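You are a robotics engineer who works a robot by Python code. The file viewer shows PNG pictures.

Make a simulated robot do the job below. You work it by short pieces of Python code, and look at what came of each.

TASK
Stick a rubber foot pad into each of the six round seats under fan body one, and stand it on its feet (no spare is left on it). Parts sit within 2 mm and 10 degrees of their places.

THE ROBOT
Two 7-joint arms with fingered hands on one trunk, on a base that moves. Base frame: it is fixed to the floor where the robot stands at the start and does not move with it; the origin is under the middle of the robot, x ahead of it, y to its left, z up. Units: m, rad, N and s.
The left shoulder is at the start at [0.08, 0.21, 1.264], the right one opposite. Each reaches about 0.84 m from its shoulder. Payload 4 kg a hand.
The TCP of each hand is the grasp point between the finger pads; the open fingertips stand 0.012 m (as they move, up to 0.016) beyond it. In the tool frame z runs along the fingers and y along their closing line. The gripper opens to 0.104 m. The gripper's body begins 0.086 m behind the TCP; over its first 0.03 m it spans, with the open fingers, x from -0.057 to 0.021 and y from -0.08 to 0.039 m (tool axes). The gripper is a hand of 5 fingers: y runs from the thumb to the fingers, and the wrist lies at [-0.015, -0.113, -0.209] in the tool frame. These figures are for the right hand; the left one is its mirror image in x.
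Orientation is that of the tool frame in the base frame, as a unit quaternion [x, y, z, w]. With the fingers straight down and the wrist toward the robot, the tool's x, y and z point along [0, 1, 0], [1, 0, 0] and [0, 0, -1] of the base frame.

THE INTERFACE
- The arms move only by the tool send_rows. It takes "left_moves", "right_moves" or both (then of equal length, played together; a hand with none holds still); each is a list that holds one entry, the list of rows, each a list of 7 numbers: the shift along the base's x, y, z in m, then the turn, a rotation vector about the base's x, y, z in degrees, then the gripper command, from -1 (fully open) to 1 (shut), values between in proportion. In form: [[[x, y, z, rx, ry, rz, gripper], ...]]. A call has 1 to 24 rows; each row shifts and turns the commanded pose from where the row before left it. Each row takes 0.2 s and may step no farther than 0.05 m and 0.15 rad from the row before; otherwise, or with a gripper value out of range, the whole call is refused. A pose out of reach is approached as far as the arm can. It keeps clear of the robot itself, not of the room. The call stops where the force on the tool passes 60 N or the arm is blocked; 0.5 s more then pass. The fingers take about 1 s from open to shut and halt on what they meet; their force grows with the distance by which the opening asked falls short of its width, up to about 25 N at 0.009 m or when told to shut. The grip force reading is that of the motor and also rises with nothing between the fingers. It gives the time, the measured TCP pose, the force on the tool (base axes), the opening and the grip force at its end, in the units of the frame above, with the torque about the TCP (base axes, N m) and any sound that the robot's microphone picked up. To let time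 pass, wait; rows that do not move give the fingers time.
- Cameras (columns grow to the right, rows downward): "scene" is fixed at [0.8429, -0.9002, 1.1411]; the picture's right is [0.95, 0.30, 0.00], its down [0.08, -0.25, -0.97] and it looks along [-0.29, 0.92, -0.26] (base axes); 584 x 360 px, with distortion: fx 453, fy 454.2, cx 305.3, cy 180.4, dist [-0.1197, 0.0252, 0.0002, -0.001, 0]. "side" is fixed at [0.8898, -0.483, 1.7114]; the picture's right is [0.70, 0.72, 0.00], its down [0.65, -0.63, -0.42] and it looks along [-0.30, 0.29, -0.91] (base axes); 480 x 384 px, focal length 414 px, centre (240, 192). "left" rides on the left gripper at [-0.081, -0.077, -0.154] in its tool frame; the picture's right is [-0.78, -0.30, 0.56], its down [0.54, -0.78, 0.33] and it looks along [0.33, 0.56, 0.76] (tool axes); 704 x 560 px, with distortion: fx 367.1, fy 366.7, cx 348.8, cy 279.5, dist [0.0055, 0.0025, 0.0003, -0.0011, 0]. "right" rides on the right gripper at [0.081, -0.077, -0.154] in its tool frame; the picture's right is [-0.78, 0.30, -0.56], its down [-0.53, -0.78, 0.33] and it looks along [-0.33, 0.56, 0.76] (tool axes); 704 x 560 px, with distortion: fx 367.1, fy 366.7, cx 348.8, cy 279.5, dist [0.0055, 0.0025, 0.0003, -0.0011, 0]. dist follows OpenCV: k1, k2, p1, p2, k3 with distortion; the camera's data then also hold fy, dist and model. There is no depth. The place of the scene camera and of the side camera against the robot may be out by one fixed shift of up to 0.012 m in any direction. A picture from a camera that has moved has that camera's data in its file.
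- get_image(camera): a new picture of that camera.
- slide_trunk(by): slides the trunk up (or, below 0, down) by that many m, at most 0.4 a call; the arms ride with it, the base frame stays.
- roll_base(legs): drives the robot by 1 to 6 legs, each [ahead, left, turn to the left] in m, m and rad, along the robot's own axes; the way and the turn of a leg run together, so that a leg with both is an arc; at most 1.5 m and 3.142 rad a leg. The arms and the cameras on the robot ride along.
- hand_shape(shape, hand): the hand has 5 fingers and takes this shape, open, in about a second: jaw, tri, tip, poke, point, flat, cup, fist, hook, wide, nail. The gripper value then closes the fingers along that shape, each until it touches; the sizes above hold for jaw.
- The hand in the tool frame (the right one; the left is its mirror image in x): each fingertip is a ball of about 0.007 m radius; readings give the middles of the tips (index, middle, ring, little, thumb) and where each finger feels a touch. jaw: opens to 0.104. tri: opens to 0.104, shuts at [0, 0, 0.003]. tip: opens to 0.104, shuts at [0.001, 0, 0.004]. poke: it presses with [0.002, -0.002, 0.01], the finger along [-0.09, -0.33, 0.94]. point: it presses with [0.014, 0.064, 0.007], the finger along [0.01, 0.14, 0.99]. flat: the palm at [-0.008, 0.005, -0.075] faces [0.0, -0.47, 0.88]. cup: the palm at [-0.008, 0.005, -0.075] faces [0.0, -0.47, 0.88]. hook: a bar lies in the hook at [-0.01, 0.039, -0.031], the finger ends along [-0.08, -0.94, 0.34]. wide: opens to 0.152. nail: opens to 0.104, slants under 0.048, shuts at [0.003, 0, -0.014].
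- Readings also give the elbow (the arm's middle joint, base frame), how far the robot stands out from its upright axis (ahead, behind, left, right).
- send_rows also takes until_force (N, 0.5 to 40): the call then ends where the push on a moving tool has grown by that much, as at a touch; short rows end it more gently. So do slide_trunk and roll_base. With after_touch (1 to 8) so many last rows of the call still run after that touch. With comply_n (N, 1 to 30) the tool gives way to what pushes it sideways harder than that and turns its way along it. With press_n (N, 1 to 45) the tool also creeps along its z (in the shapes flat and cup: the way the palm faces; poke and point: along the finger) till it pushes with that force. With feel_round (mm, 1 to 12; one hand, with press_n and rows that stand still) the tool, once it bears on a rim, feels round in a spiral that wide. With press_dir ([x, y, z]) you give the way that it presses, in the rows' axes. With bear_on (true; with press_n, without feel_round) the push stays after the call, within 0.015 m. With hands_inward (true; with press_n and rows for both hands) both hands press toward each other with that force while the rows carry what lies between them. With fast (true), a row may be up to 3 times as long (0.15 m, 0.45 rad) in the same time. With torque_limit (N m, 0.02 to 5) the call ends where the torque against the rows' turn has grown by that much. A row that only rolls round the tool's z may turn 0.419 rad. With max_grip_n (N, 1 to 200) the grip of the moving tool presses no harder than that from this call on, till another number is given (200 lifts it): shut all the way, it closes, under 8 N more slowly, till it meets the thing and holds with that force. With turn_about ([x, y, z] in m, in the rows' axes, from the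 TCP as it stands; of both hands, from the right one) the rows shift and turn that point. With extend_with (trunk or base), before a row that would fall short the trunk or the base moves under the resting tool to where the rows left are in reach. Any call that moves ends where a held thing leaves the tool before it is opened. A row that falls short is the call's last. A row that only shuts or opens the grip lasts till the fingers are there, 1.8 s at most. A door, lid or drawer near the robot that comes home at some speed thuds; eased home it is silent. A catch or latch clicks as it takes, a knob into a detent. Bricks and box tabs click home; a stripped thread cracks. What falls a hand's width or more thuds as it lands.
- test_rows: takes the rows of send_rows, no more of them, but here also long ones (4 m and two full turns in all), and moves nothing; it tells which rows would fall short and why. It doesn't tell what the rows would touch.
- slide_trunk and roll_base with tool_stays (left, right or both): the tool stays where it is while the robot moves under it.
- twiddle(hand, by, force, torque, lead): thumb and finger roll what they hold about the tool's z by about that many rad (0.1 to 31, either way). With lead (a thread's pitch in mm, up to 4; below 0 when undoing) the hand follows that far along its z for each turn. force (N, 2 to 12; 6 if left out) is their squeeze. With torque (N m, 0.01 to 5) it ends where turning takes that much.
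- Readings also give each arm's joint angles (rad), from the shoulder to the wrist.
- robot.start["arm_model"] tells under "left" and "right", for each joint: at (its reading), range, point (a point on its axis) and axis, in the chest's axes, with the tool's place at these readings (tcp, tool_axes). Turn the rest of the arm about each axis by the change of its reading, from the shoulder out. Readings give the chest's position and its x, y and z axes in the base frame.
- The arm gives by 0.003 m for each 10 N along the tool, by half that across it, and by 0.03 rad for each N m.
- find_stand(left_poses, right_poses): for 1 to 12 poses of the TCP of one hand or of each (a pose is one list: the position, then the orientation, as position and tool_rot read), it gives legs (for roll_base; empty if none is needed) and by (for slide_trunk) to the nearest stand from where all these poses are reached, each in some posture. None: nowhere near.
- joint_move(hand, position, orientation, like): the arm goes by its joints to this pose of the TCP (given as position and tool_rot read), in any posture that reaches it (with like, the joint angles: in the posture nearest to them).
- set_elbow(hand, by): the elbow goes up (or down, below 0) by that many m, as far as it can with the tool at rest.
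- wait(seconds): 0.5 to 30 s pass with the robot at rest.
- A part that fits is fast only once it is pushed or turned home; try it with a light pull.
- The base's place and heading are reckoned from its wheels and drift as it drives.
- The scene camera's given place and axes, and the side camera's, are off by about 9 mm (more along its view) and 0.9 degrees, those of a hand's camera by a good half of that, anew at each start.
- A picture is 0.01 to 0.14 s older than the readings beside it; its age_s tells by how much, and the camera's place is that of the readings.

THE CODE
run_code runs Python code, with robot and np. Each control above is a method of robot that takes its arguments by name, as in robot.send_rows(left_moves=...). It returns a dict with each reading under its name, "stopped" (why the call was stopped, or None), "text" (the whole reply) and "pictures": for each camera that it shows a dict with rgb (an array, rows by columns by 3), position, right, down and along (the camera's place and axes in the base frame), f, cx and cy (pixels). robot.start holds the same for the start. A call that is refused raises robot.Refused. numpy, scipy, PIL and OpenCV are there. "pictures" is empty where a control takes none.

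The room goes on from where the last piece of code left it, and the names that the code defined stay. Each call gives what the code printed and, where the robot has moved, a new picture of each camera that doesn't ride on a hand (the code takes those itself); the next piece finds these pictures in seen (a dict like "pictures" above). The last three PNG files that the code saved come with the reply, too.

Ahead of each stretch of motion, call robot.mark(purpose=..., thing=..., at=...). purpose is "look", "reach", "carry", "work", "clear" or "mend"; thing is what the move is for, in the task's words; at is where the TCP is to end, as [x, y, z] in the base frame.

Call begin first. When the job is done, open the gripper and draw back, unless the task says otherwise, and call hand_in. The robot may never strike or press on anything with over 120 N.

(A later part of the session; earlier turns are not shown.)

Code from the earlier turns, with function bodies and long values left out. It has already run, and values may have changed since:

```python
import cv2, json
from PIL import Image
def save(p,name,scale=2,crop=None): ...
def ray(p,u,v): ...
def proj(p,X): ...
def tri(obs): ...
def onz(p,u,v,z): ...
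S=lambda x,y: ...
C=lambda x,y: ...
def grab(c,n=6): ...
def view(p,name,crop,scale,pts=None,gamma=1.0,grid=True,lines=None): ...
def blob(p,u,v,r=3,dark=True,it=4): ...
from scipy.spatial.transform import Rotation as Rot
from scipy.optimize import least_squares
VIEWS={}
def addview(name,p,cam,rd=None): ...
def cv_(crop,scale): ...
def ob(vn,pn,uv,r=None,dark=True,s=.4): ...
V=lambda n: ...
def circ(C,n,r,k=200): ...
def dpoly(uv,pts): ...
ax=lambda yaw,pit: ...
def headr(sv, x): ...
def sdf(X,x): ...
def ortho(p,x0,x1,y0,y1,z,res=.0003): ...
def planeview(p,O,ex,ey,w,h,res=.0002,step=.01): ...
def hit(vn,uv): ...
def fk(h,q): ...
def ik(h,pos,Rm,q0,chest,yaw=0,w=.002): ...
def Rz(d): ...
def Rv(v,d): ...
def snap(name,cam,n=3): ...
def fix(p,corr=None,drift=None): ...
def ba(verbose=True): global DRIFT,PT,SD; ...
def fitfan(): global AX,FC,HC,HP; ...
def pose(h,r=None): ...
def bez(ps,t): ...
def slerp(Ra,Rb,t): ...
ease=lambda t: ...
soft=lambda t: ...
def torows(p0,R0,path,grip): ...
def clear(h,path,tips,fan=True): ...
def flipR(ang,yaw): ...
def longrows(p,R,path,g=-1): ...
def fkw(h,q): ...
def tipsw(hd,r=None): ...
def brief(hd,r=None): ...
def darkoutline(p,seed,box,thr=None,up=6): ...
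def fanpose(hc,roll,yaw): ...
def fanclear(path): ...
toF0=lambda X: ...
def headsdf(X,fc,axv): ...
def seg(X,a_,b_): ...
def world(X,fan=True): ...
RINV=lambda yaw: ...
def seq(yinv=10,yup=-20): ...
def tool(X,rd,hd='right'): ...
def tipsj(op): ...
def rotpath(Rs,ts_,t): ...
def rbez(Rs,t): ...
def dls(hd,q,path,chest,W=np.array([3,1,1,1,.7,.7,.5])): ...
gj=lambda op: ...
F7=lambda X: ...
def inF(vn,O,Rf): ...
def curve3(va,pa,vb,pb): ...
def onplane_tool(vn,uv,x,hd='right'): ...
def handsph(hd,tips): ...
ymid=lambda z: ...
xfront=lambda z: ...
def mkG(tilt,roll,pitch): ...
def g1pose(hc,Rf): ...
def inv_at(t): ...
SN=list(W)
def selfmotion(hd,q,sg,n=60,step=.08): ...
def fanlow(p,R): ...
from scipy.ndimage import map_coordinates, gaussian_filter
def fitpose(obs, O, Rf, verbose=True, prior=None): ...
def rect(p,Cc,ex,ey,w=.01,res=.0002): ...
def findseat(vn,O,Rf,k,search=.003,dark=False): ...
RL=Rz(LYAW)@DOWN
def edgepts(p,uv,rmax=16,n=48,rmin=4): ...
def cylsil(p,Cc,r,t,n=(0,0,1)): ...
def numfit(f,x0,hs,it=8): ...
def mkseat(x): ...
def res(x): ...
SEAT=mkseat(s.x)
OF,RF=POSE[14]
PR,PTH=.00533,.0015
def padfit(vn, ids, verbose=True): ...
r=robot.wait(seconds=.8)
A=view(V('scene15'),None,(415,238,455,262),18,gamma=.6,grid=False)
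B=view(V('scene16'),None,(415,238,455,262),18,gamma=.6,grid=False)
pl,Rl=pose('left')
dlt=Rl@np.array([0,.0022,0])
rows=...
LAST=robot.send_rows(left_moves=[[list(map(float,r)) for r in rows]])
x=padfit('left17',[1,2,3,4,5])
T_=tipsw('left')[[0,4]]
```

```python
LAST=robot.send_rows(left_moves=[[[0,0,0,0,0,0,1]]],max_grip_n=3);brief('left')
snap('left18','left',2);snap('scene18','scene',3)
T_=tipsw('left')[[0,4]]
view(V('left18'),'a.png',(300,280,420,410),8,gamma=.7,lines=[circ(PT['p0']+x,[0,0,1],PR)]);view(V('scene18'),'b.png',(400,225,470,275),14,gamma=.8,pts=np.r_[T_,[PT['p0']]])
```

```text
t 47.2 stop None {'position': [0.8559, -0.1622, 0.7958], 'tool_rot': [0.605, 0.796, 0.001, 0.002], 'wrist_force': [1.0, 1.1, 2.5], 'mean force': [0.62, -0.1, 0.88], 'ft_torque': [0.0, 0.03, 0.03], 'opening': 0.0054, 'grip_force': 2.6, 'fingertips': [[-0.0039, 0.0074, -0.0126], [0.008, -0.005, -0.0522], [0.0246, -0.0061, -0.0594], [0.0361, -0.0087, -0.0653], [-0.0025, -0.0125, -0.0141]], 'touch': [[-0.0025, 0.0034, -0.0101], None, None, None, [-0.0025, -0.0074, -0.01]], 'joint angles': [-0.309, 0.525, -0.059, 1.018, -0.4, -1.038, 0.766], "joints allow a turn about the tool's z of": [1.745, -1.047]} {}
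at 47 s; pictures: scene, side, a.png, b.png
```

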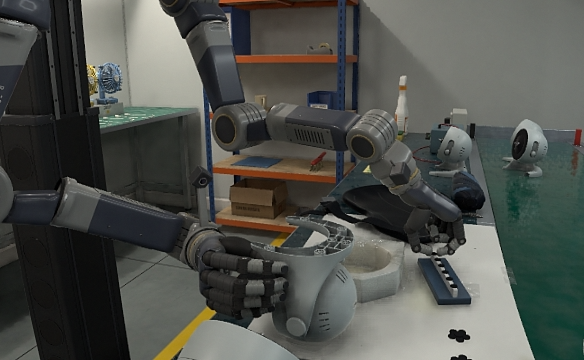

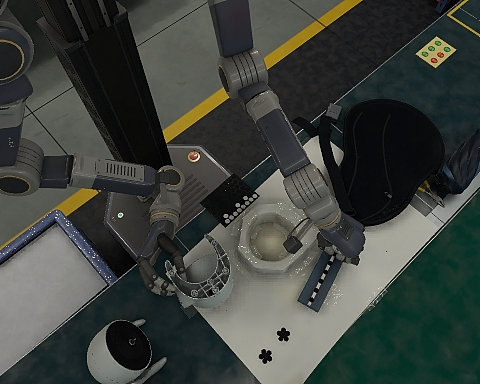

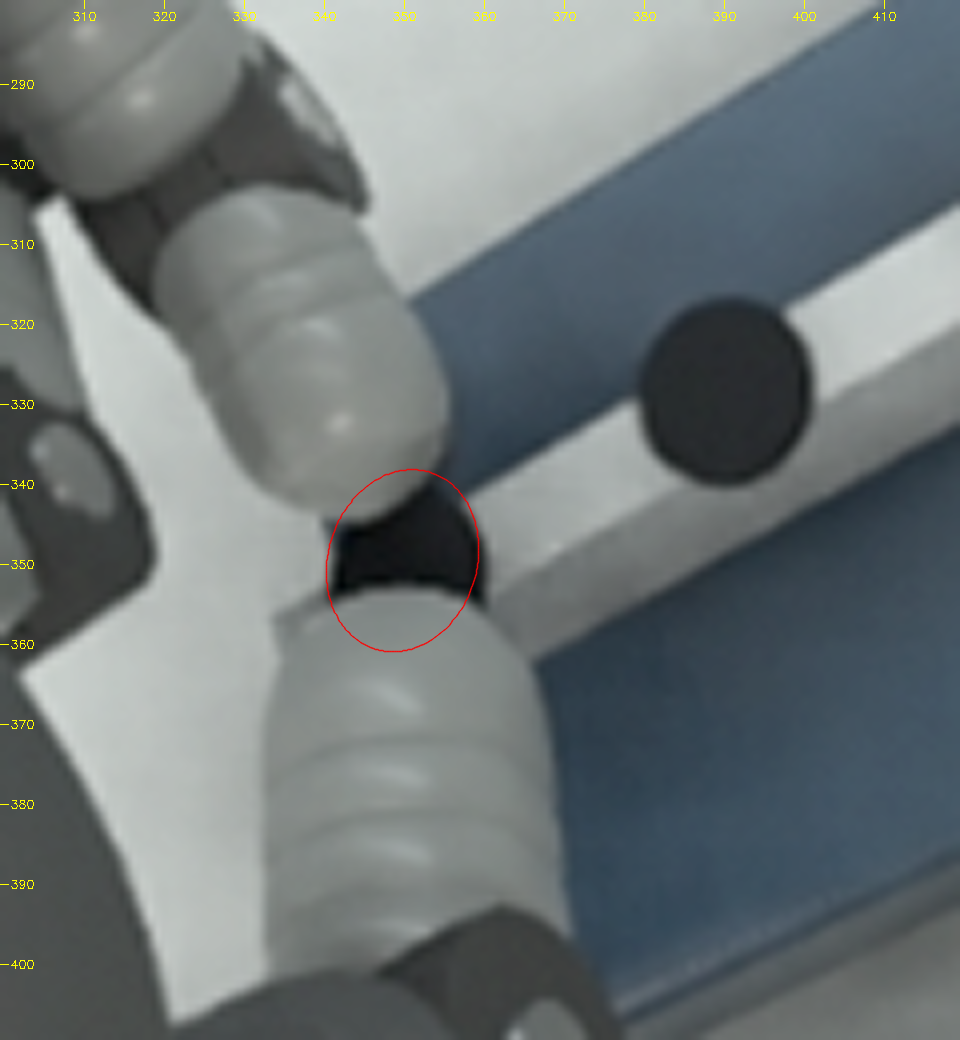

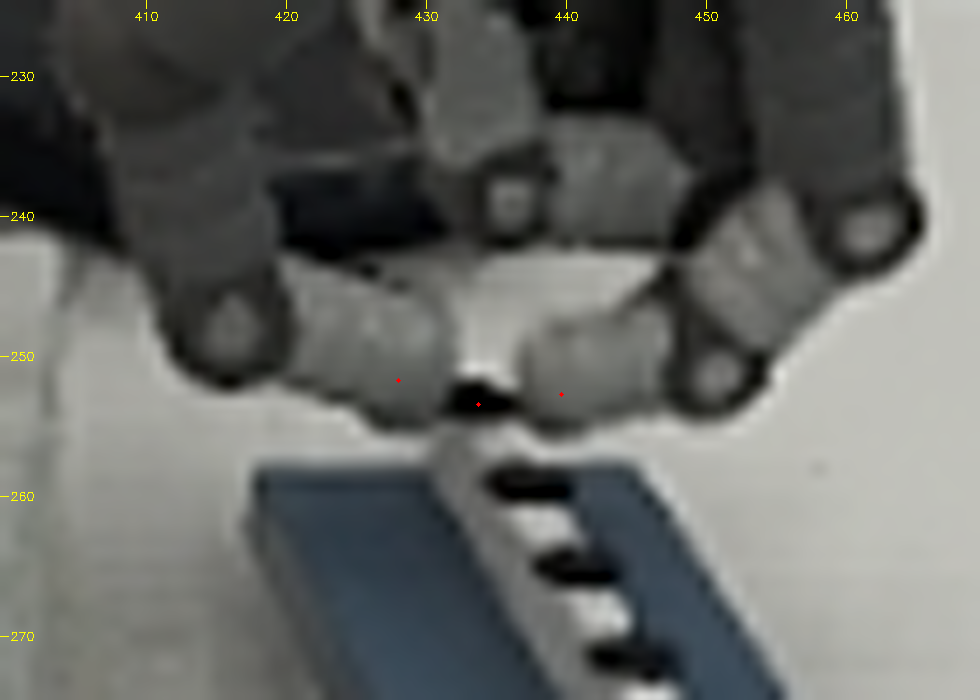

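```python
robot.mark(purpose="carry",thing="rubber foot pad 1",at=(OF+RF@SEAT['M2']).tolist())
LAST=robot.send_rows(left_moves=[[[0,0,.002,0,0,0,1],[0,0,.004,0,0,0,1],[0,0,.008,0,0,0,1],[0,0,.008,0,0,0,1]]]);brief('left')
snap('left19','left',2);snap('scene19','scene',3)
T_=tipsw('left')[[0,4]]
view(V('left19'),'a.png',(300,280,420,410),8,gamma=.7);view(V('scene19'),'b.png',(400,220,470,270),14,gamma=.8,pts=np.r_[T_,[PT['p0']]])
```

```text
t 48.5 stop None {'position': [0.8547, -0.1618, 0.8196], 'tool_rot': [0.605, 0.796, 0.002, 0.002], 'wrist_force': [-0.1, -0.6, -0.3], 'ft_torque': [0.0, 0.01, 0.03], 'opening': 0.0048, 'grip_force': 3.2, 'fingertips': [[-0.0039, 0.0074, -0.0126], [0.0078, -0.0031, -0.0539], [0.0247, -0.0057, -0.0601], [0.0362, -0.0064, -0.0666], [-0.0025, -0.0125, -0.0141]], 'touch': [[-0.0014, 0.0029, -0.0092], None, None, None, [-0.003, -0.0076, -0.0086]], 'joint angles': [-0.309, 0.529, -0.056, 1.087, -0.384, -1.103, 0.731], "joints allow a turn about the tool's z of": [1.92, -1.047]} {}
at 48 s; pictures: scene, side, a.png, b.png
```

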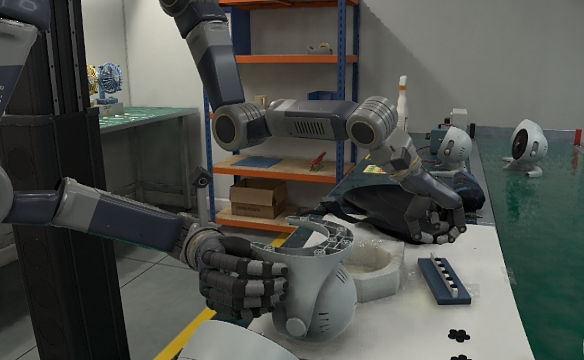

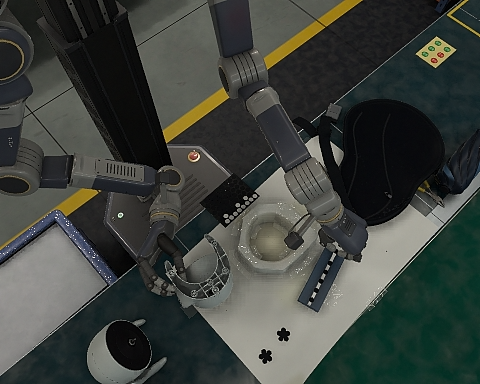

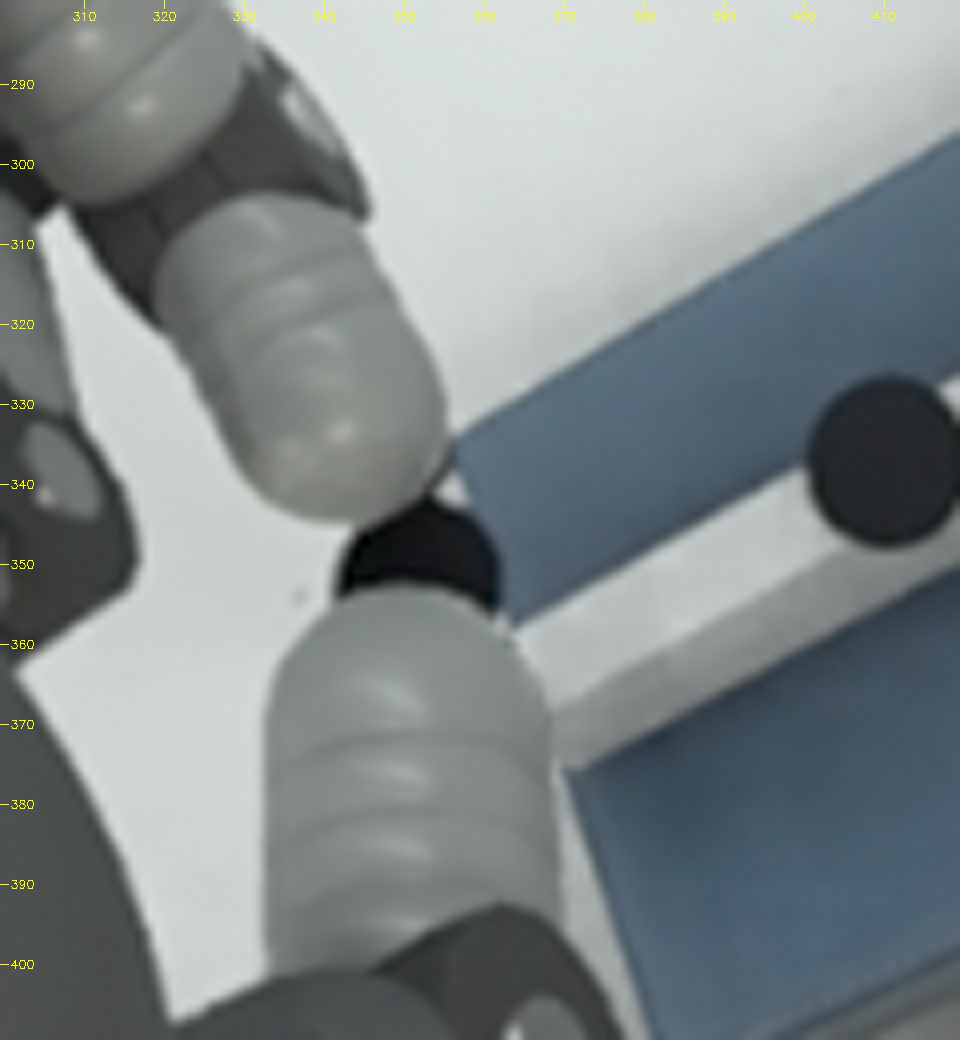

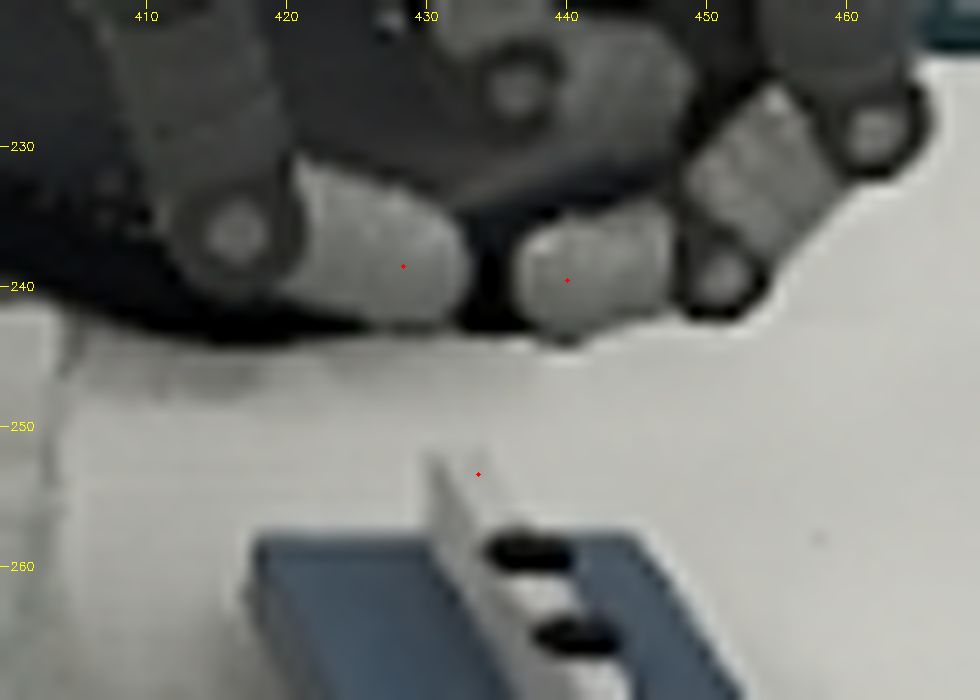

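```python
PADT=np.array([-.0025,-.0024,-.0074])   # middle of the pad's underside in the tool frame
OF=OF+[0,.001,-.0018]
def seatw(k):return OF+RF@SEAT[k]
def carry_path(pl,Rl,pt,Rt,N=13):
    return [(bez([pl,pl+[-.005,-.01,.15],pt+[.02,.05,.05],pt+[0,0,.02],pt],soft(t)),slerp(Rl,Rt,ease(min(1,t*1.1)))) for t in np.arange(1,N+1)/N]
def basegap(path,tips):
    S_=handsph('left',tips);g=9
    for p,R in path:
        X=S_[:,:3]@R.T+p;r_=np.maximum(np.hypot(*(X[:,:2]-OF[:2]).T)-.075,0);g=min(g,(np.hypot(r_,np.maximum(X[:,2]-.922,0))-S_[:,3]).min())
    return g
pl,Rl=pose('left');pt=seatw('M1')+[0,0,.012]-RL@PADT
path=carry_path(pl,Rl,pt,RL);print(basegap(path,LAST['left_fingertips']),clear('left',path,LAST['left_fingertips'],False))
rows=torows(pl,Rl,path,1);t_=robot.test_rows(left_moves=[rows]);print(t_['text'].splitlines()[0])
if 'every row' in t_['text']:
    robot.mark(purpose="carry",thing="rubber foot pad 1",at=(seatw('M1')-RL@PADT).tolist())
    LAST=robot.send_rows(left_moves=[rows]);brief('left');print('err',pose('left')[0]-pt)
    snap('left20','left',3);snap('scene20','scene',3);snap('right20','right',2)
    view(V('left20'),'a.png',(240,230,560,540),4,gamma=.8,lines=[circ(seatw(k),RF[:,2],.0058) for k in SN]);view(V('scene20'),'b.png',(245,180,375,265),10,gamma=.8,pts=[seatw(k) for k in SN]);view(V('right20'),'c.png',(100,260,400,560),3.5,gamma=.8,pts=[seatw(k) for k in SN])
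```

```text
0.007070788701374571 {'bench': (0.0707, 0, 6), 'nest': (0.053, 0, 35), 'sheet': (0.1926, 0, 33), 'fan2': (0.1642, 12, 50), 'fan2feet': (0.2017, 12, 35)}
every row is in reach
t 51.6 stop None {'position': [0.7327, -0.4082, 0.9215], 'tool_rot': [0.605, 0.796, -0.003, -0.001], 'wrist_force': [-0.4, -0.2, 0.2], 'ft_torque': [0.02, 0.0, 0.01], 'opening': 0.0048, 'grip_force': 3.0, 'fingertips': [[-0.0039, 0.0074, -0.0126], [0.0078, -0.0031, -0.0539], [0.0247, -0.0057, -0.0601], [0.0362, -0.0064, -0.0666], [-0.0025, -0.0125, -0.0141]], 'touch': [[-0.002, 0.0021, -0.008], None, None, None, [-0.0031, -0.008, -0.0086]], 'joint angles': [-0.846, 0.806, -0.182, 1.007, -0.478, -1.588, 1.208], "joints allow a turn about the tool's z of": [2.618, -0.873]} {}
err [-0.0001  0.0018 -0.002 ]
at 52 s; pictures: scene, side, a.png, b.png, c.png
```

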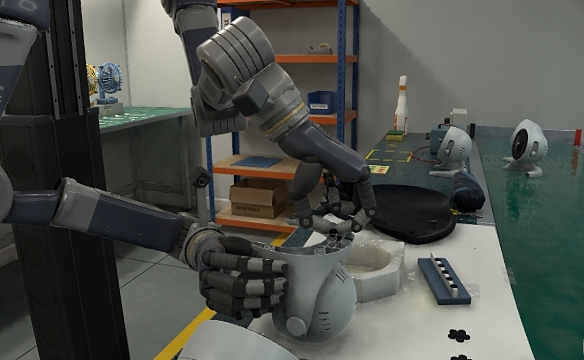

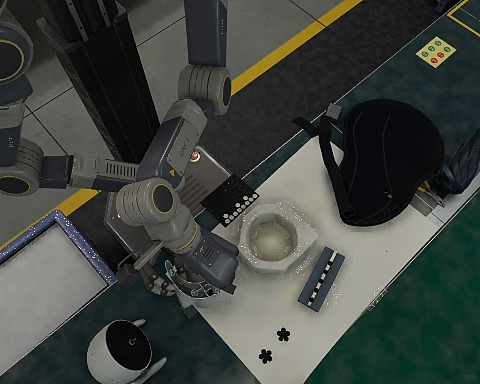

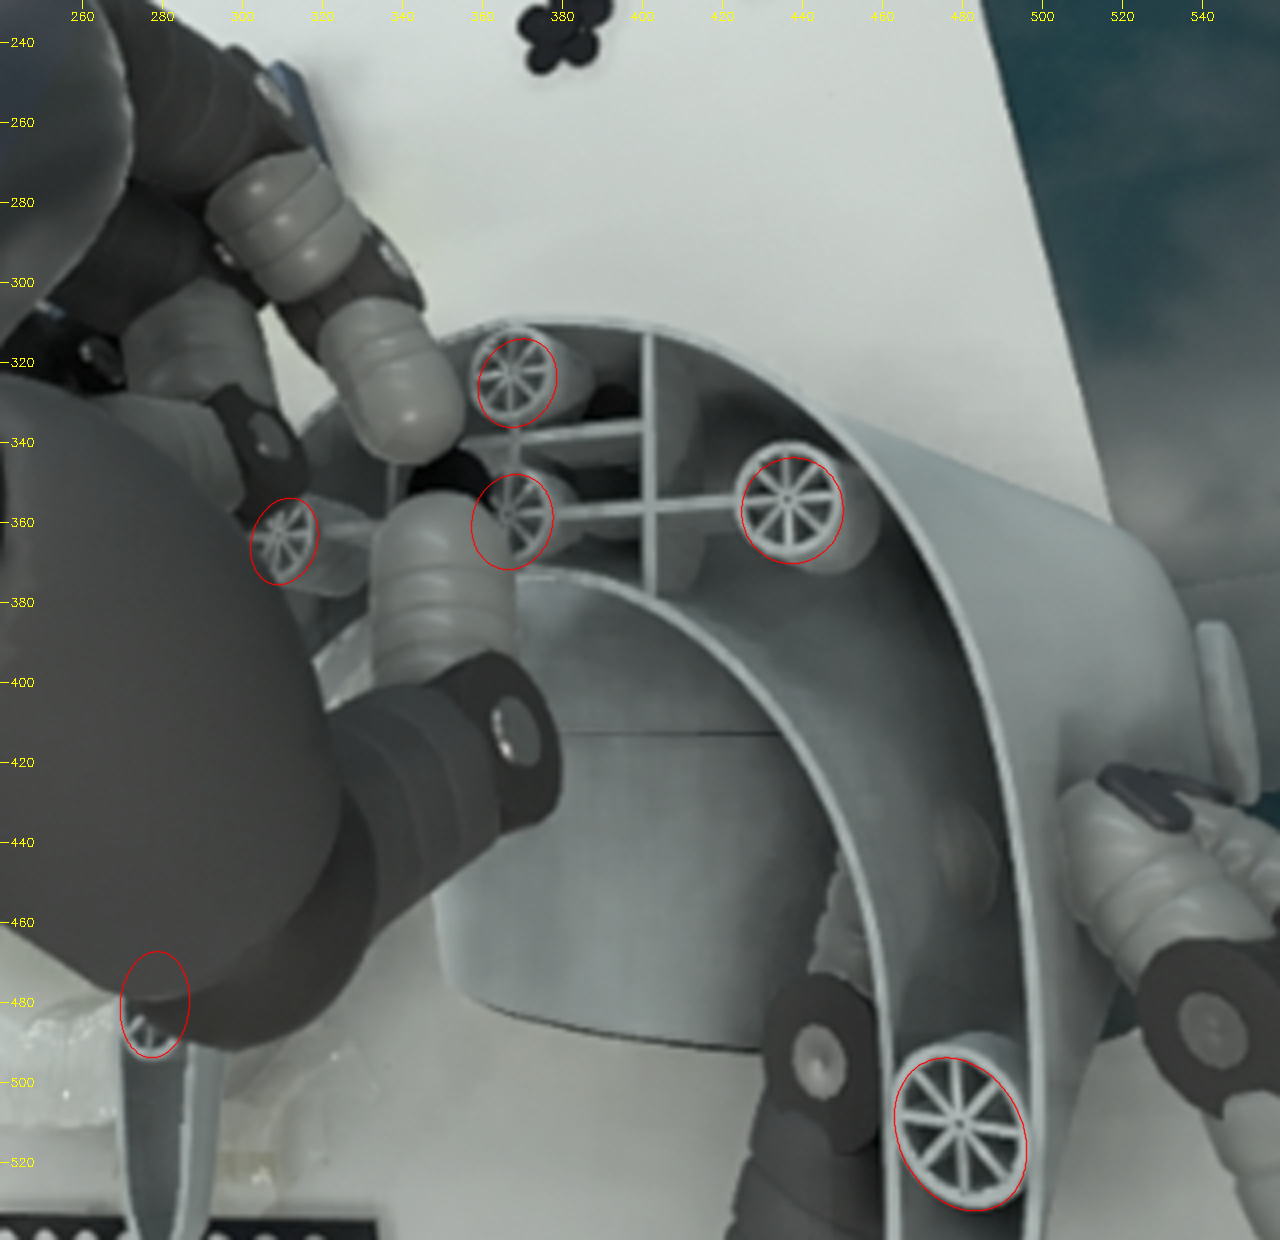

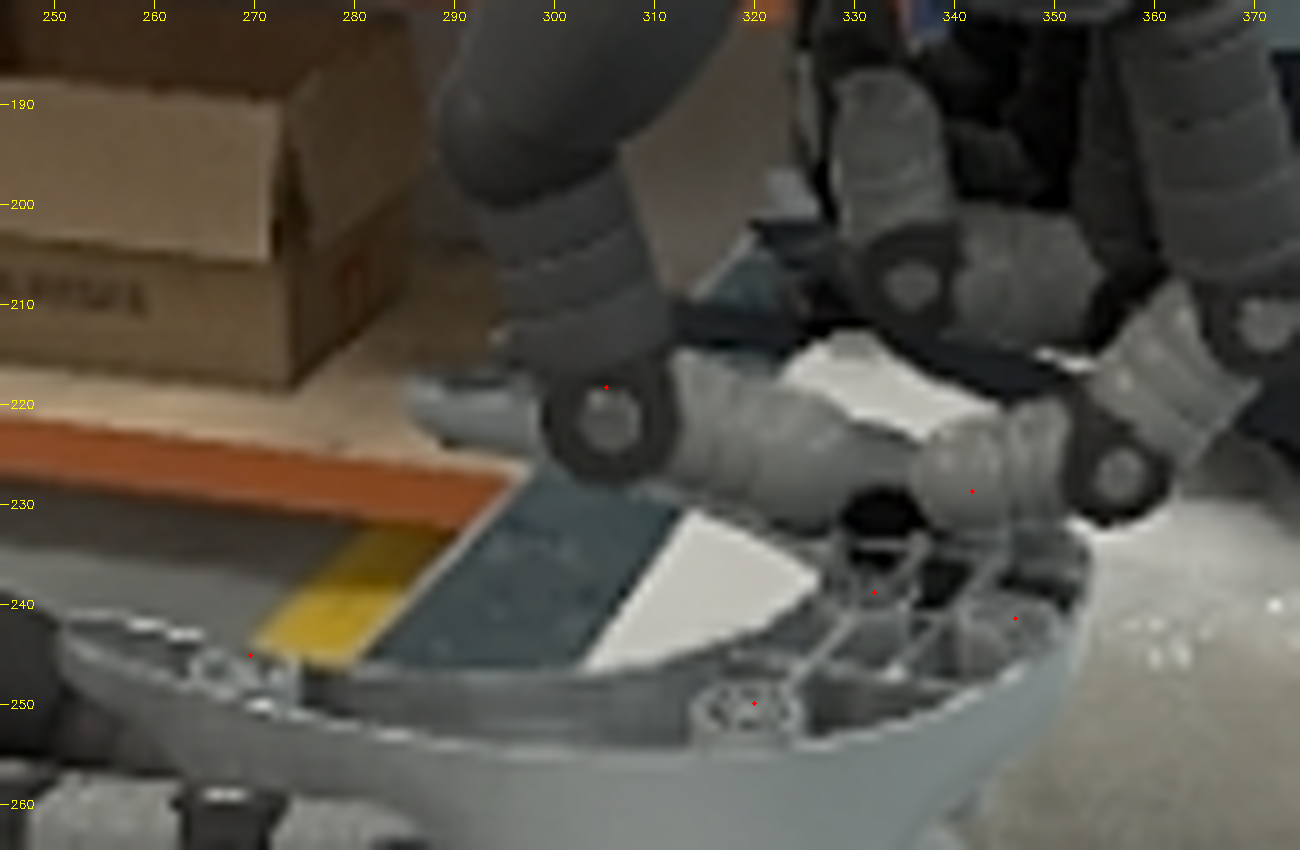

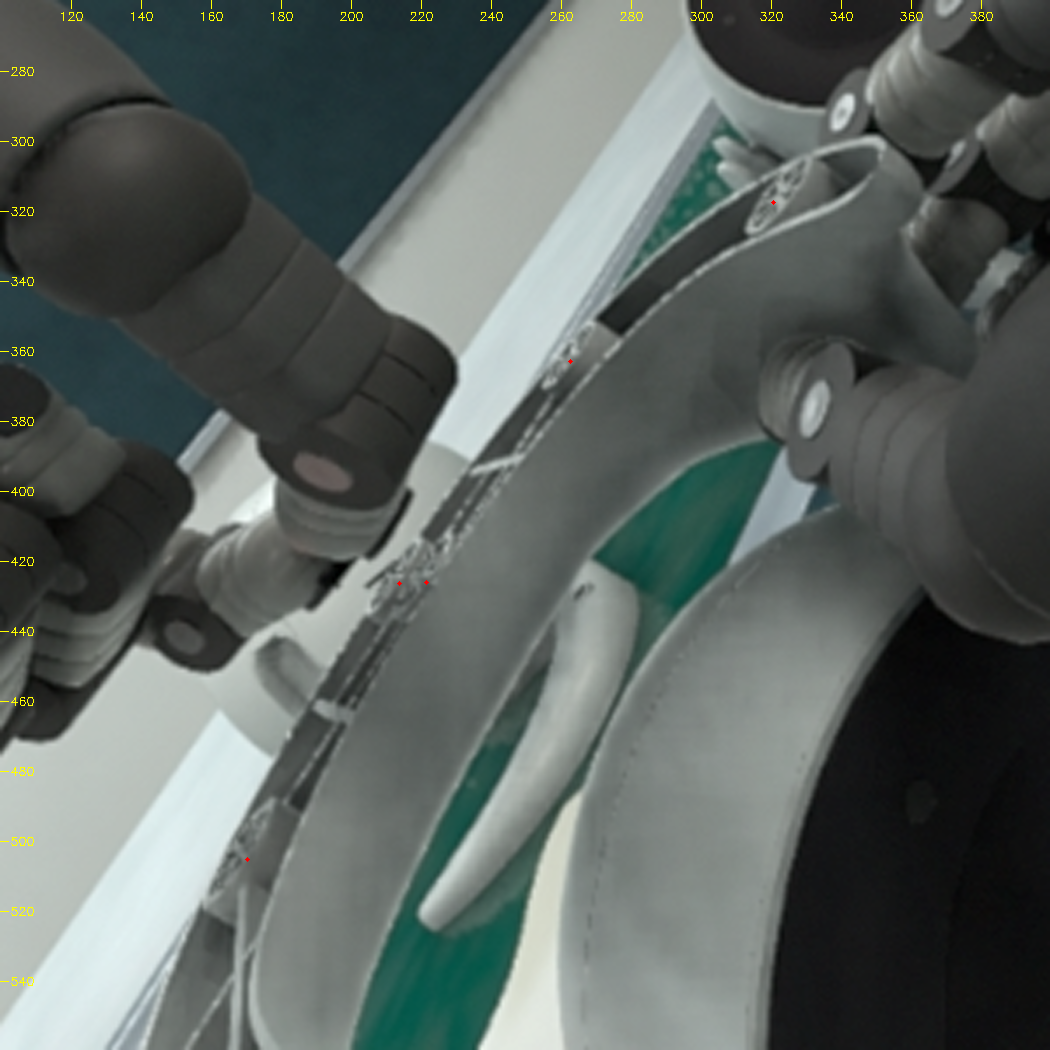

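```python
t_=np.arange(-.0068,.00681,.0002);GX,GY=np.meshgrid(t_,t_);r_=np.hypot(GX,GY)
sp=np.minimum(np.minimum(np.abs(GX),np.abs(GY)),np.minimum(np.abs(GX-GY),np.abs(GX+GY))/np.sqrt(2))
TM=gaussian_filter((((r_>.005)&(r_<.006))|((sp<.0004)&(r_<.0055))|(r_<.0012)).astype(np.float32),1.3);MK=(r_<.0066).astype(np.float32)
def findseat(vn,O,Rf,k,search=.004):
    p=V(vn);Cc=O+Rf@SEAT[k];im,us=rect(p,Cc,Rf[:,0],Rf[:,1],.012)
    im=im-gaussian_filter(im,9)
    cc=cv2.matchTemplate(im,TM-gaussian_filter(TM,9),cv2.TM_CCOEFF_NORMED,mask=MK);cc=np.nan_to_num(cc,nan=-1,posinf=-1,neginf=-1);o_=(np.arange(cc.shape[0])-cc.shape[0]//2)*.0002
    cc2=np.where(np.hypot(*np.meshgrid(o_,o_))<=search,cc,-1);j,i=np.unravel_index(cc2.argmax(),cc.shape)
    sub=lambda a_,b_,c_:0 if (a_-2*b_+c_)==0 else np.clip(.5*(a_-c_)/(a_-2*b_+c_),-1,1)
    dx=o_[i]+.0002*sub(*cc[j,i-1:i+2]);dy=o_[j]+.0002*sub(*cc[j-1:j+2,i])
    return proj(p,Cc+dx*Rf[:,0]+dy*Rf[:,1])[0],float(cc[j,i]),np.array([dx,dy])
DONE={}
def basefit(vn,O,Rf,thr=.42,verbose=True,extra=[]):
    pv=V(vn)
    for it in range(2):
        det={k:findseat(vn,O,Rf,k,.0045 if it==0 else .0015) for k in SN if k not in DONE};use={k:d_[0] for k,d_ in det.items() if d_[1]>thr}
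        for k,uv in extra:use[k]=uv
        O0,R0_=O,Rf;c0=O+Rf@[0,0,-.084]
        def res(x):
            R_=Rot.from_rotvec(x[3:]).as_matrix()@R0_;o_=c0+x[:3]-R_@[0,0,-.084]
            return np.r_[np.concatenate([(proj(pv,o_+R_@(SEAT[k]+DONE.get(k,0)))[0]-uv)/.3 for k,uv in use.items()]),x[:3]/[.004,.004,.0015],x[3:]/[.02,.02,.04]]
        s=least_squares(res,np.zeros(6),x_scale=[.001]*3+[.02]*3);Rf=Rot.from_rotvec(s.x[3:]).as_matrix()@R0_;O=c0+s.x[:3]-Rf@[0,0,-.084]
    if verbose:print({k:round(d_[1],2) for k,d_ in det.items()},'res px',{k:(s.fun[2*i:2*i+2]*.3).round(1).tolist() for i,k in enumerate(use)})
    return O,Rf,use
O20,R20,use=basefit('left20',OF,RF);print(O20,np.degrees(Rot.from_matrix(R20@RF.T).as_rotvec()),'normal',-R20[:,2])
for k in SN:print(k,O20+R20@SEAT[k],tool(O20+R20@SEAT[k],LAST,'left'))
A=view(V('left20'),None,(330,328,380,378),14,gamma=.5);B=view(V('scene20'),None,(318,218,348,248),23,gamma=.6);C_=view(V('right20'),None,(170,395,230,455),11,gamma=.6)
Image.fromarray(np.hstack([A[:660],B[:660],C_[:660]])).save('a.png')
```

```text
{'R1': 0.87, 'R2': 0.88, 'M1': 0.52, 'M2': 0.79, 'L2': 0.5, 'L1': 0.38} res px {'R1': [0.1, 0.0], 'R2': [0.0, 0.1], 'M1': [-0.2, -0.2], 'M2': [0.1, 0.2], 'L2': [0.1, -0.1]}
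[ 0.7065 -0.4103  0.8369] [-0.3167 -0.3457  0.2733] normal [0.0148 0.0024 0.9999]
R1 [ 0.6684 -0.4543  0.9216] [-0.0272 -0.0743  0.0004]
R2 [ 0.7263 -0.4487  0.9207] [-0.0373 -0.017   0.001 ]
M1 [ 0.7319 -0.4134  0.9205] [-0.0048 -0.0022  0.001 ]
M2 [ 0.7494 -0.4159  0.9203] [-0.0118  0.014   0.0012]
L2 [ 0.7362 -0.3779  0.9204] [0.0282 0.0114 0.001 ]
L1 [ 0.682  -0.3568  0.9211] [ 0.0631 -0.0351  0.0005]
at 52 s; pictures: none, as the robot has not moved
```

```python
OF,RF=O20,R20
import inspect
brief('left');brief('right')
snap('left21','left',5);snap('scene21','scene',5);snap('side21','side',5);snap('right21','right',5)
pv=V('left21')
view(pv,'a.png',(0,0,704,560),1.5,pts=[seatw(k) for k in SN])
pl,Rl=pose('left')
uv=proj(pv,pl)[0];print(uv)
view(pv,'b.png',(int(uv[0])-70,int(uv[1])-70,int(uv[0])+70,int(uv[1])+50),7,gamma=.7)
ps=V('scene21');uv=proj(ps,pl)[0];print(uv)
view(ps,'c.png',(int(uv[0])-50,int(uv[1])-40,int(uv[0])+50,int(uv[1])+30),10,gamma=.8)
```

```text
t 51.6 stop None {'position': [0.7327, -0.4082, 0.9215], 'tool_rot': [0.605, 0.796, -0.003, -0.001], 'wrist_force': [-0.4, -0.2, 0.2], 'ft_torque': [0.02, 0.0, 0.01], 'opening': 0.0048, 'grip_force': 3.0, 'fingertips': [[-0.0039, 0.0074, -0.0126], [0.0078, -0.0031, -0.0539], [0.0247, -0.0057, -0.0601], [0.0362, -0.0064, -0.0666], [-0.0025, -0.0125, -0.0141]], 'touch': [[-0.002, 0.0021, -0.008], None, None, None, [-0.0031, -0.008, -0.0086]], 'joint angles': [-0.846, 0.806, -0.182, 1.007, -0.478, -1.588, 1.208], "joints allow a turn about the tool's z of": [2.618, -0.873]} {}
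t 51.6 stop None {'position': [0.6845, -0.4614, 0.8957], 'tool_rot': [0.697, 0.009, 0.712, 0.083], 'wrist_force': [-0.7, 0.7, -1.9], 'ft_torque': [-0.05, 0.02, 0.01], 'opening': 0.0109, 'grip_force': 25.3, 'fingertips': [[0.0087, 0.0112, 0.0033], [-0.0108, 0.0119, 0.0025], [-0.0273, 0.0109, -0.0008], [-0.0421, 0.0102, -0.0116], [0.0009, -0.0127, 0.002]], 'touch': [[0.0077, 0.0062, 0.0029], [-0.0112, 0.0082, 0.0027], [-0.0264, 0.0059, 0.0014], None, [0.0013, -0.0079, 0.0028]], 'joint angles': [-1.482, -0.265, 0.559, 1.319, 1.651, 1.646, 0.384]} {}
[356.054  357.9011]
[334.1654 235.3555]
at 52 s; pictures: a.png, b.png, c.png
```

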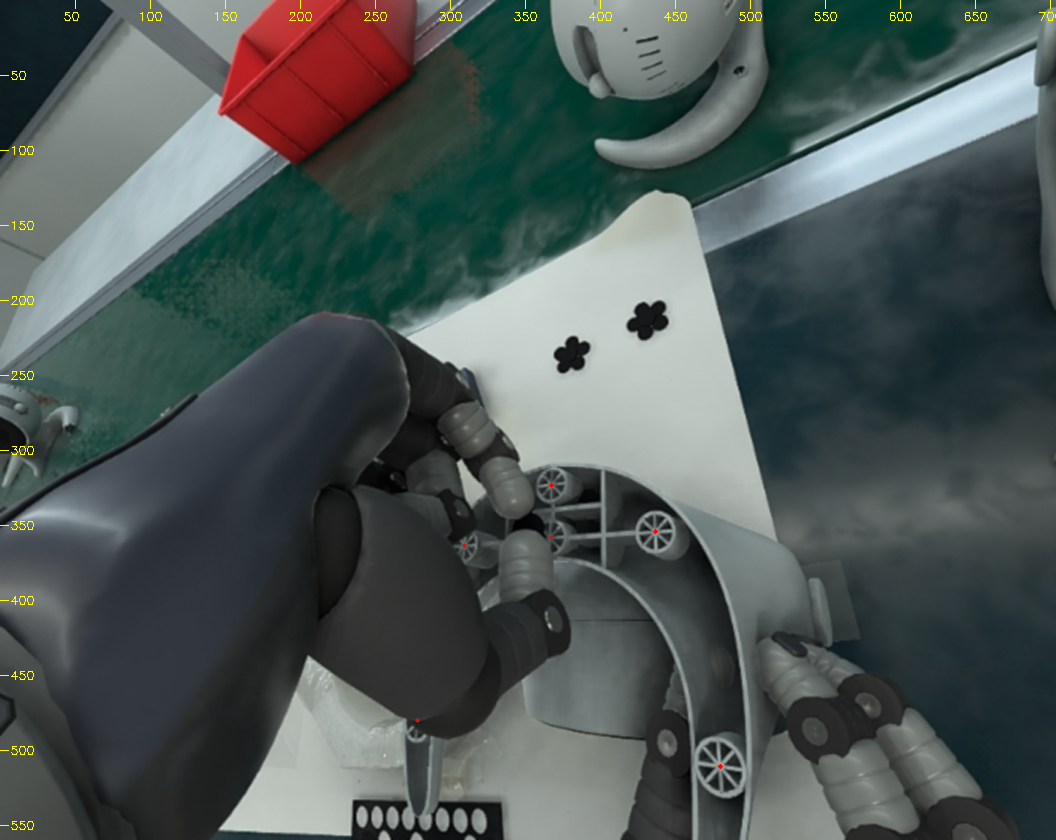

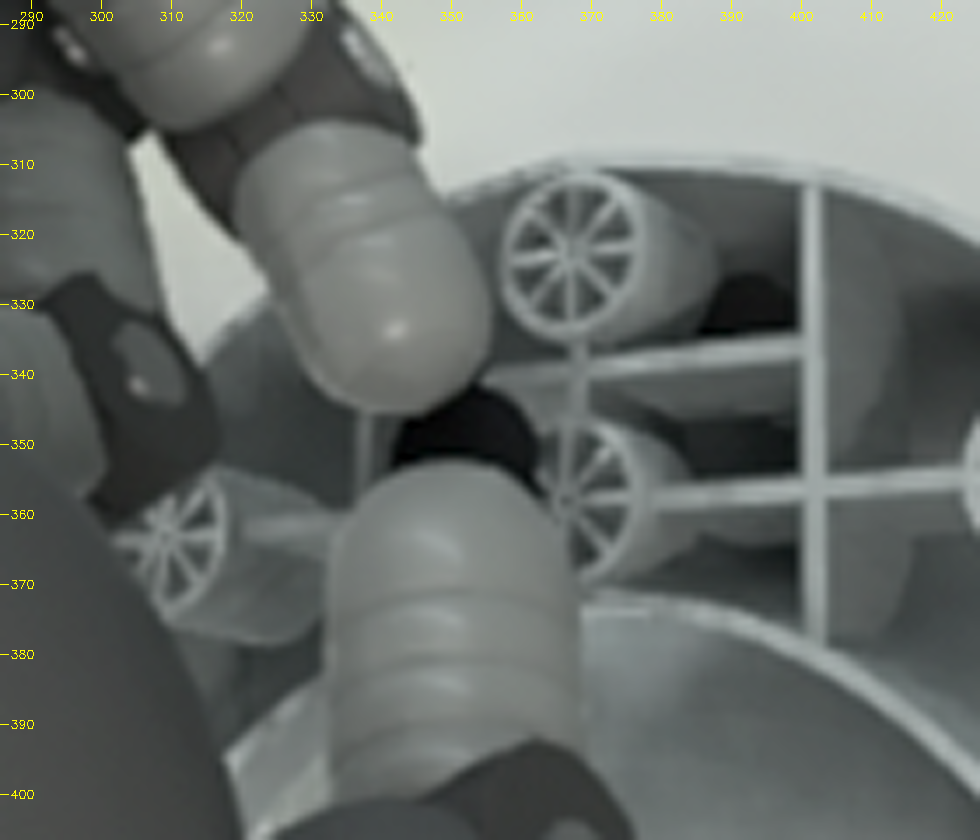

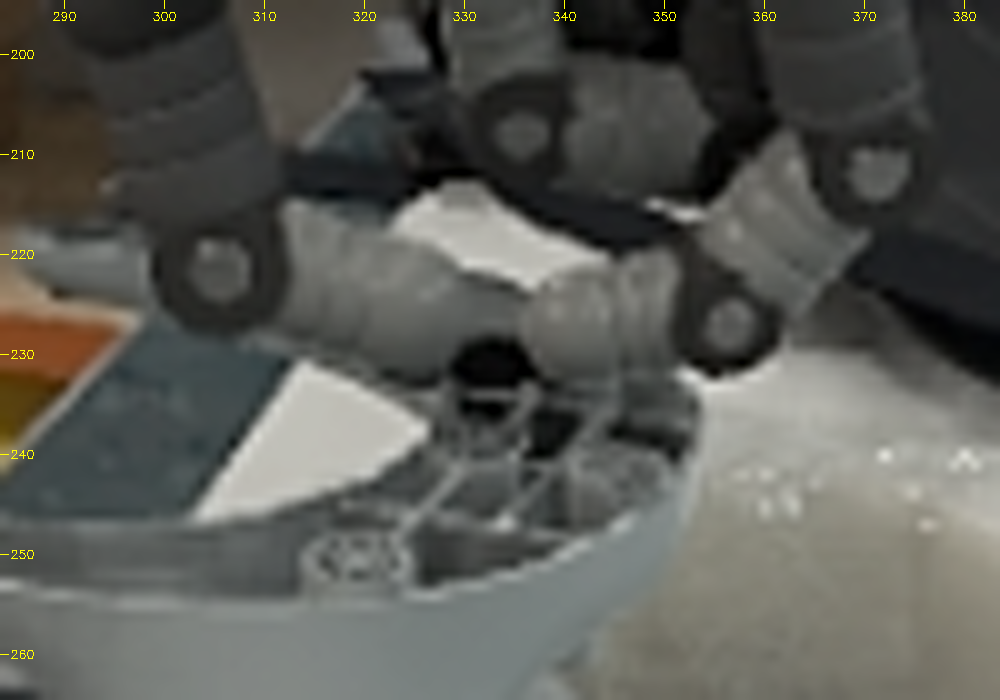

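```python
print(PR,PTH)
pl,Rl=pose('left')
c=pl+Rl@np.array([-.0025,-.003,-.0078])
L=cylsil(pv,c,PR,PTH)
im=view(pv,None,(335,335,375,370),20,gamma=.6)
for u,v in L: cv2.circle(im,(int((u-335+.5)*20),int((v-335+.5)*20)),2,(255,0,0),-1)
Image.fromarray(im).save('a.png')
L=cylsil(ps,c,PR,PTH)
im=view(ps,None,(318,218,348,243),28,gamma=.6)
for u,v in L: cv2.circle(im,(int((u-318+.5)*28),int((v-218+.5)*28)),2,(255,0,0),-1)
Image.fromarray(im).save('b.png')
pr=V('right21');uv=proj(pr,c)[0];print(uv)
view(pr,'c.png',(0,0,704,560),1.5,pts=[c])
```

```text
0.00533 0.0015
[201.3169 417.3021]
at 52 s; pictures: a.png, b.png, c.png
```

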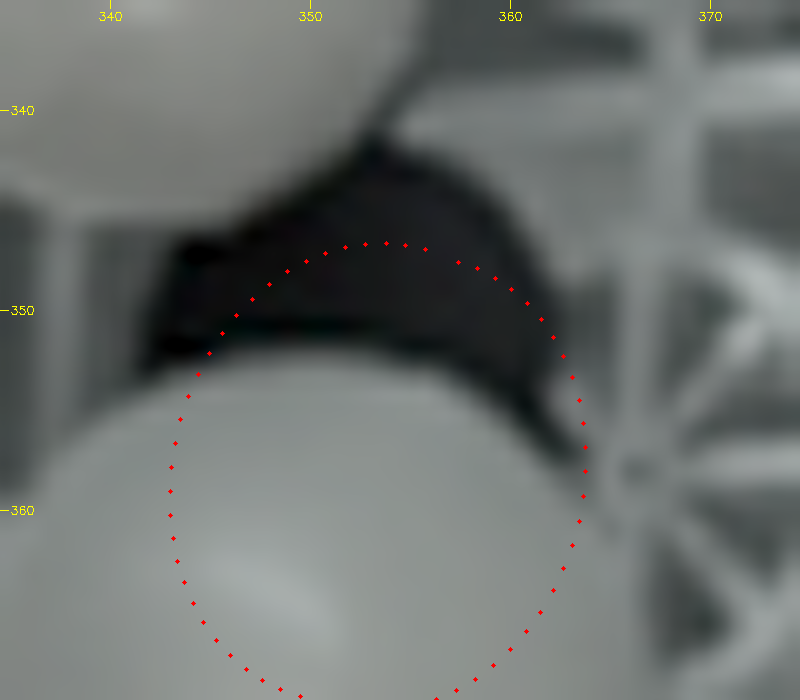

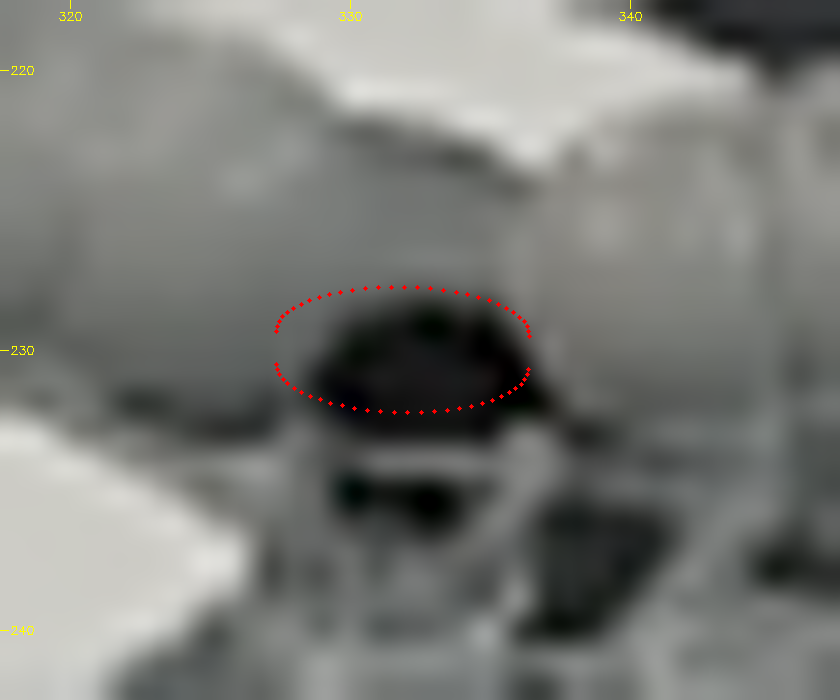

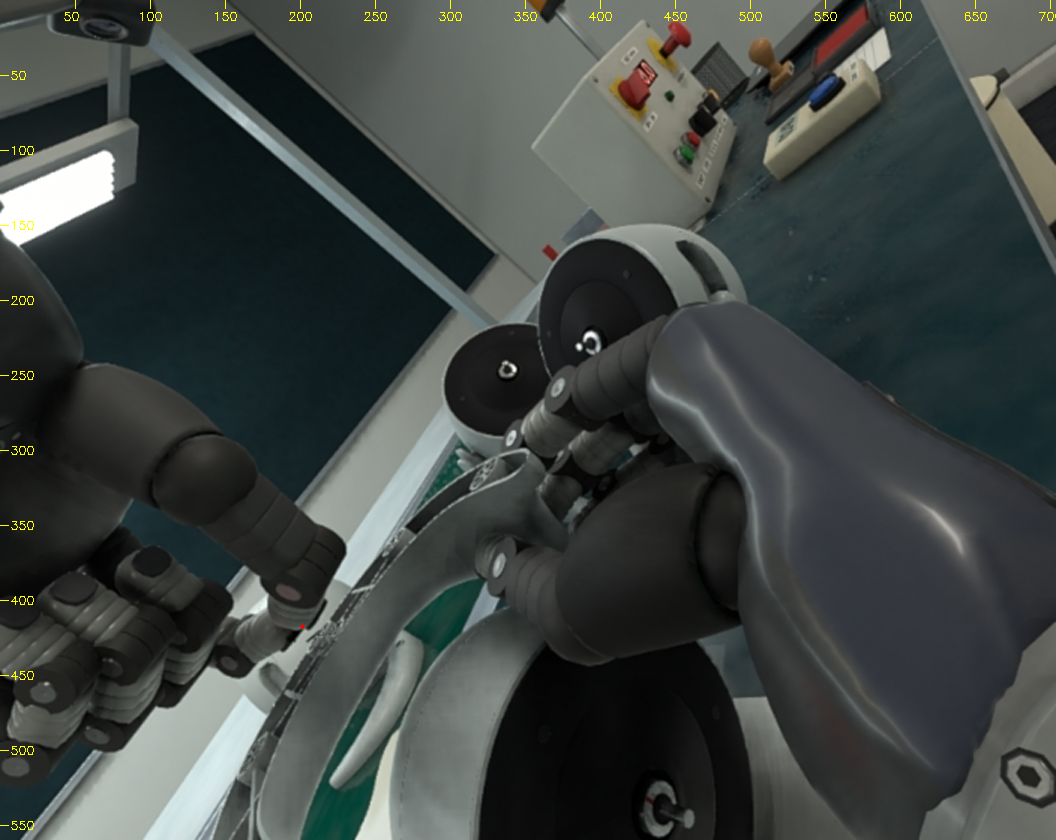

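```python
view(pr,'c.png',(170,385,240,455),13,gamma=.7)
E=edgepts(VIEWS['left21'],(352,349),14,n=72,rmin=2)
print(E.round(1))
```

```text
[[362.1 349.   37.3]
 [362.3 349.9  26.3]
 [362.6 350.9  27.4]
 [362.5 351.8  32.8]
 [362.4 352.8  43. ]
 [362.2 353.8  61.5]
 [362.  354.8  55.8]
 [362.4 356.3  28.3]
 [356.4 352.7  29. ]
 [355.9 352.9  53.9]
 [355.4 353.1  75. ]
 [354.8 353.   78.3]
 [354.3 352.9  76.9]
 [353.8 352.8  77.9]
 [353.3 352.7  79.8]
 [353.  352.6  82. ]
 [352.6 352.6  82.1]
 [352.3 352.5  81.1]
 [352.  352.5  81.6]
 [351.7 352.5  81.8]
 [351.4 352.4  81.7]
 [351.1 352.4  80.7]
 [350.8 352.4  79.9]
 [350.4 352.3  78.3]
 [350.1 352.3  75.8]
 [349.7 352.3  72.7]
 [349.3 352.3  68. ]
 [348.8 352.2  61.1]
 [348.1 352.3  57. ]
 [347.4 352.2  46.9]
 [346.6 352.1  32.9]
 [344.3 352.6  21.2]
 [341.1 353.   29.7]
 [341.1 351.9  31.8]
 [341.2 350.9  32.1]
 [341.5 349.9  29.8]
 [342.  349.   28.5]
 [342.3 348.2  28.5]
 [342.6 347.3  27.7]
 [342.9 346.6  33.8]
 [343.7 346.   47.9]
 [345.1 345.8  52.3]
 [345.9 345.5  60. ]
 [346.4 345.1  62.2]
 [346.9 344.7  62.4]
 [347.4 344.4  62.1]
 [347.9 344.1  62.9]
 [348.4 343.8  62.8]
 [348.9 343.6  61.6]
 [349.3 343.3  59.9]
 [349.8 343.   58.4]
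 [350.3 342.7  56.5]
 [350.8 342.4  56.3]
 [351.4 342.   57.1]
 [352.  341.6  54.9]
 [352.7 341.   48.5]
 [353.4 340.9  35.6]
 [354.  341.6  29.1]
 [354.7 341.7  57.5]
 [355.3 341.8  69.7]
 [356.  342.   67.4]
 [356.7 342.3  64.1]
 [357.3 342.6  62.9]
 [357.9 343.1  62.2]
 [358.5 343.5  62. ]
 [359.1 344.   64. ]
 [359.7 344.5  66.6]
 [360.2 345.2  69. ]
 [360.6 345.9  65.5]
 [361.1 346.6  63.6]
 [361.5 347.3  67.6]
 [361.9 348.1  65.8]]
at 52 s; pictures: c.png
```

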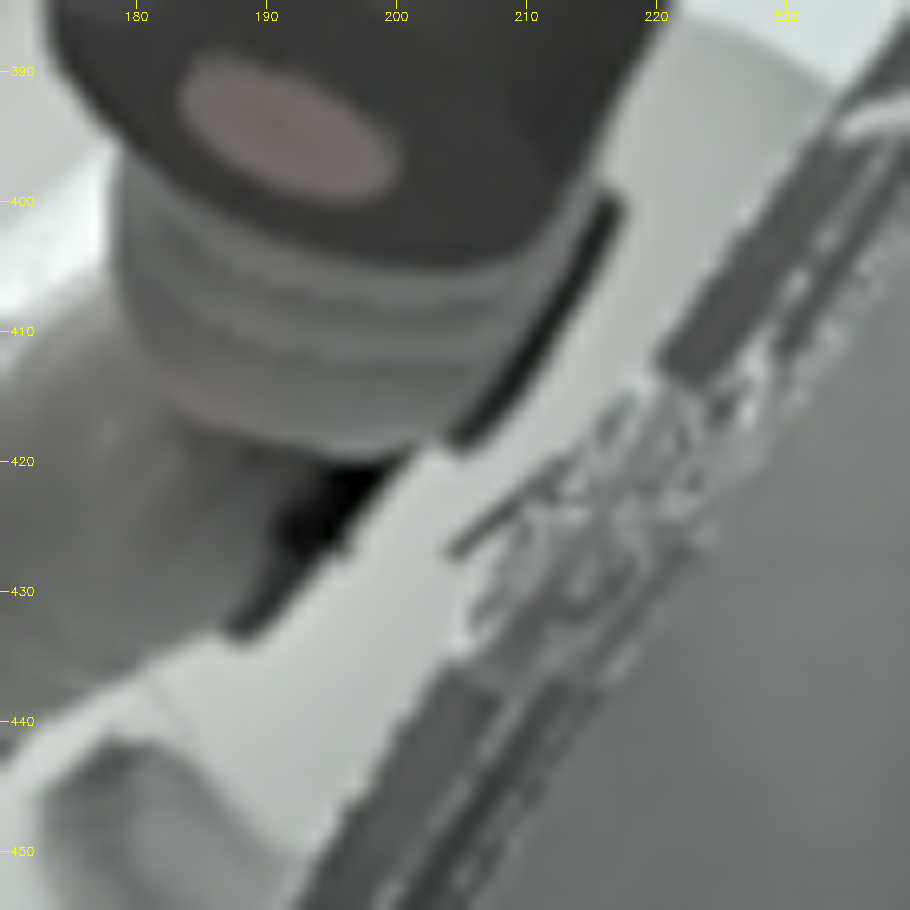

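```python
Ee=np.r_[E[0:6],E[32:40],E[58:]][:,:2]
for z in (-.0095,-.0083,-.007,-.006):
    x,r_=numfit(lambda x:dpoly(cylsil(pv,pl+Rl@np.r_[x,z],PR,PTH),Ee),[-.0025,-.001],[1e-4]*2)
    print(z,x*1000,r_.std().round(2))
O21,R21,use=basefit('left21',OF,RF)
for k in SN: print(k,(tool(O21+R21@SEAT[k],LAST,'left')*1000).round(1))
# where do finger tips project
tw=tipsw('left',LAST);print(proj(pv,tw[[0,4]]))
im=view(pv,'a.png',(310,300,390,390),10,gamma=.7,lines=[circ(tw[0],tw[0]-pv['position'],.007),circ(tw[4],tw[4]-pv['position'],.007)])
im=view(pr,'b.png',(160,375,240,455),11,gamma=.7,lines=[circ(tw[0],tw[0]-pr['position'],.007),circ(tw[4],tw[4]-pr['position'],.007),circ(c,[0,0,1],PR),circ(O21+R21@SEAT['M1'],[0,0,1],.006)])
```

```text
-0.0095 [-3.4674 -0.8282] 0.19
-0.0083 [-2.8725 -0.2041] 0.23
-0.007 [-2.293   0.3623] 0.27
-0.006 [-1.7895  0.8926] 0.29
{'R1': 0.87, 'R2': 0.88, 'M1': 0.53, 'M2': 0.79, 'L2': 0.51, 'L1': 0.38} res px {'R1': [0.1, 0.0], 'R2': [0.0, 0.1], 'M1': [-0.2, -0.2], 'M2': [0.1, 0.2], 'L2': [0.1, -0.1]}
R1 [-27.2 -74.3   0.4]
R2 [-37.3 -17.    1. ]
M1 [-4.8 -2.2  1. ]
M2 [-11.8  14.    1.2]
L2 [28.2 11.4  1. ]
L1 [ 63.1 -35.1   0.5]
[[343.6135 335.5318]
 [351.93   375.043 ]]
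at 52 s; pictures: a.png, b.png
```

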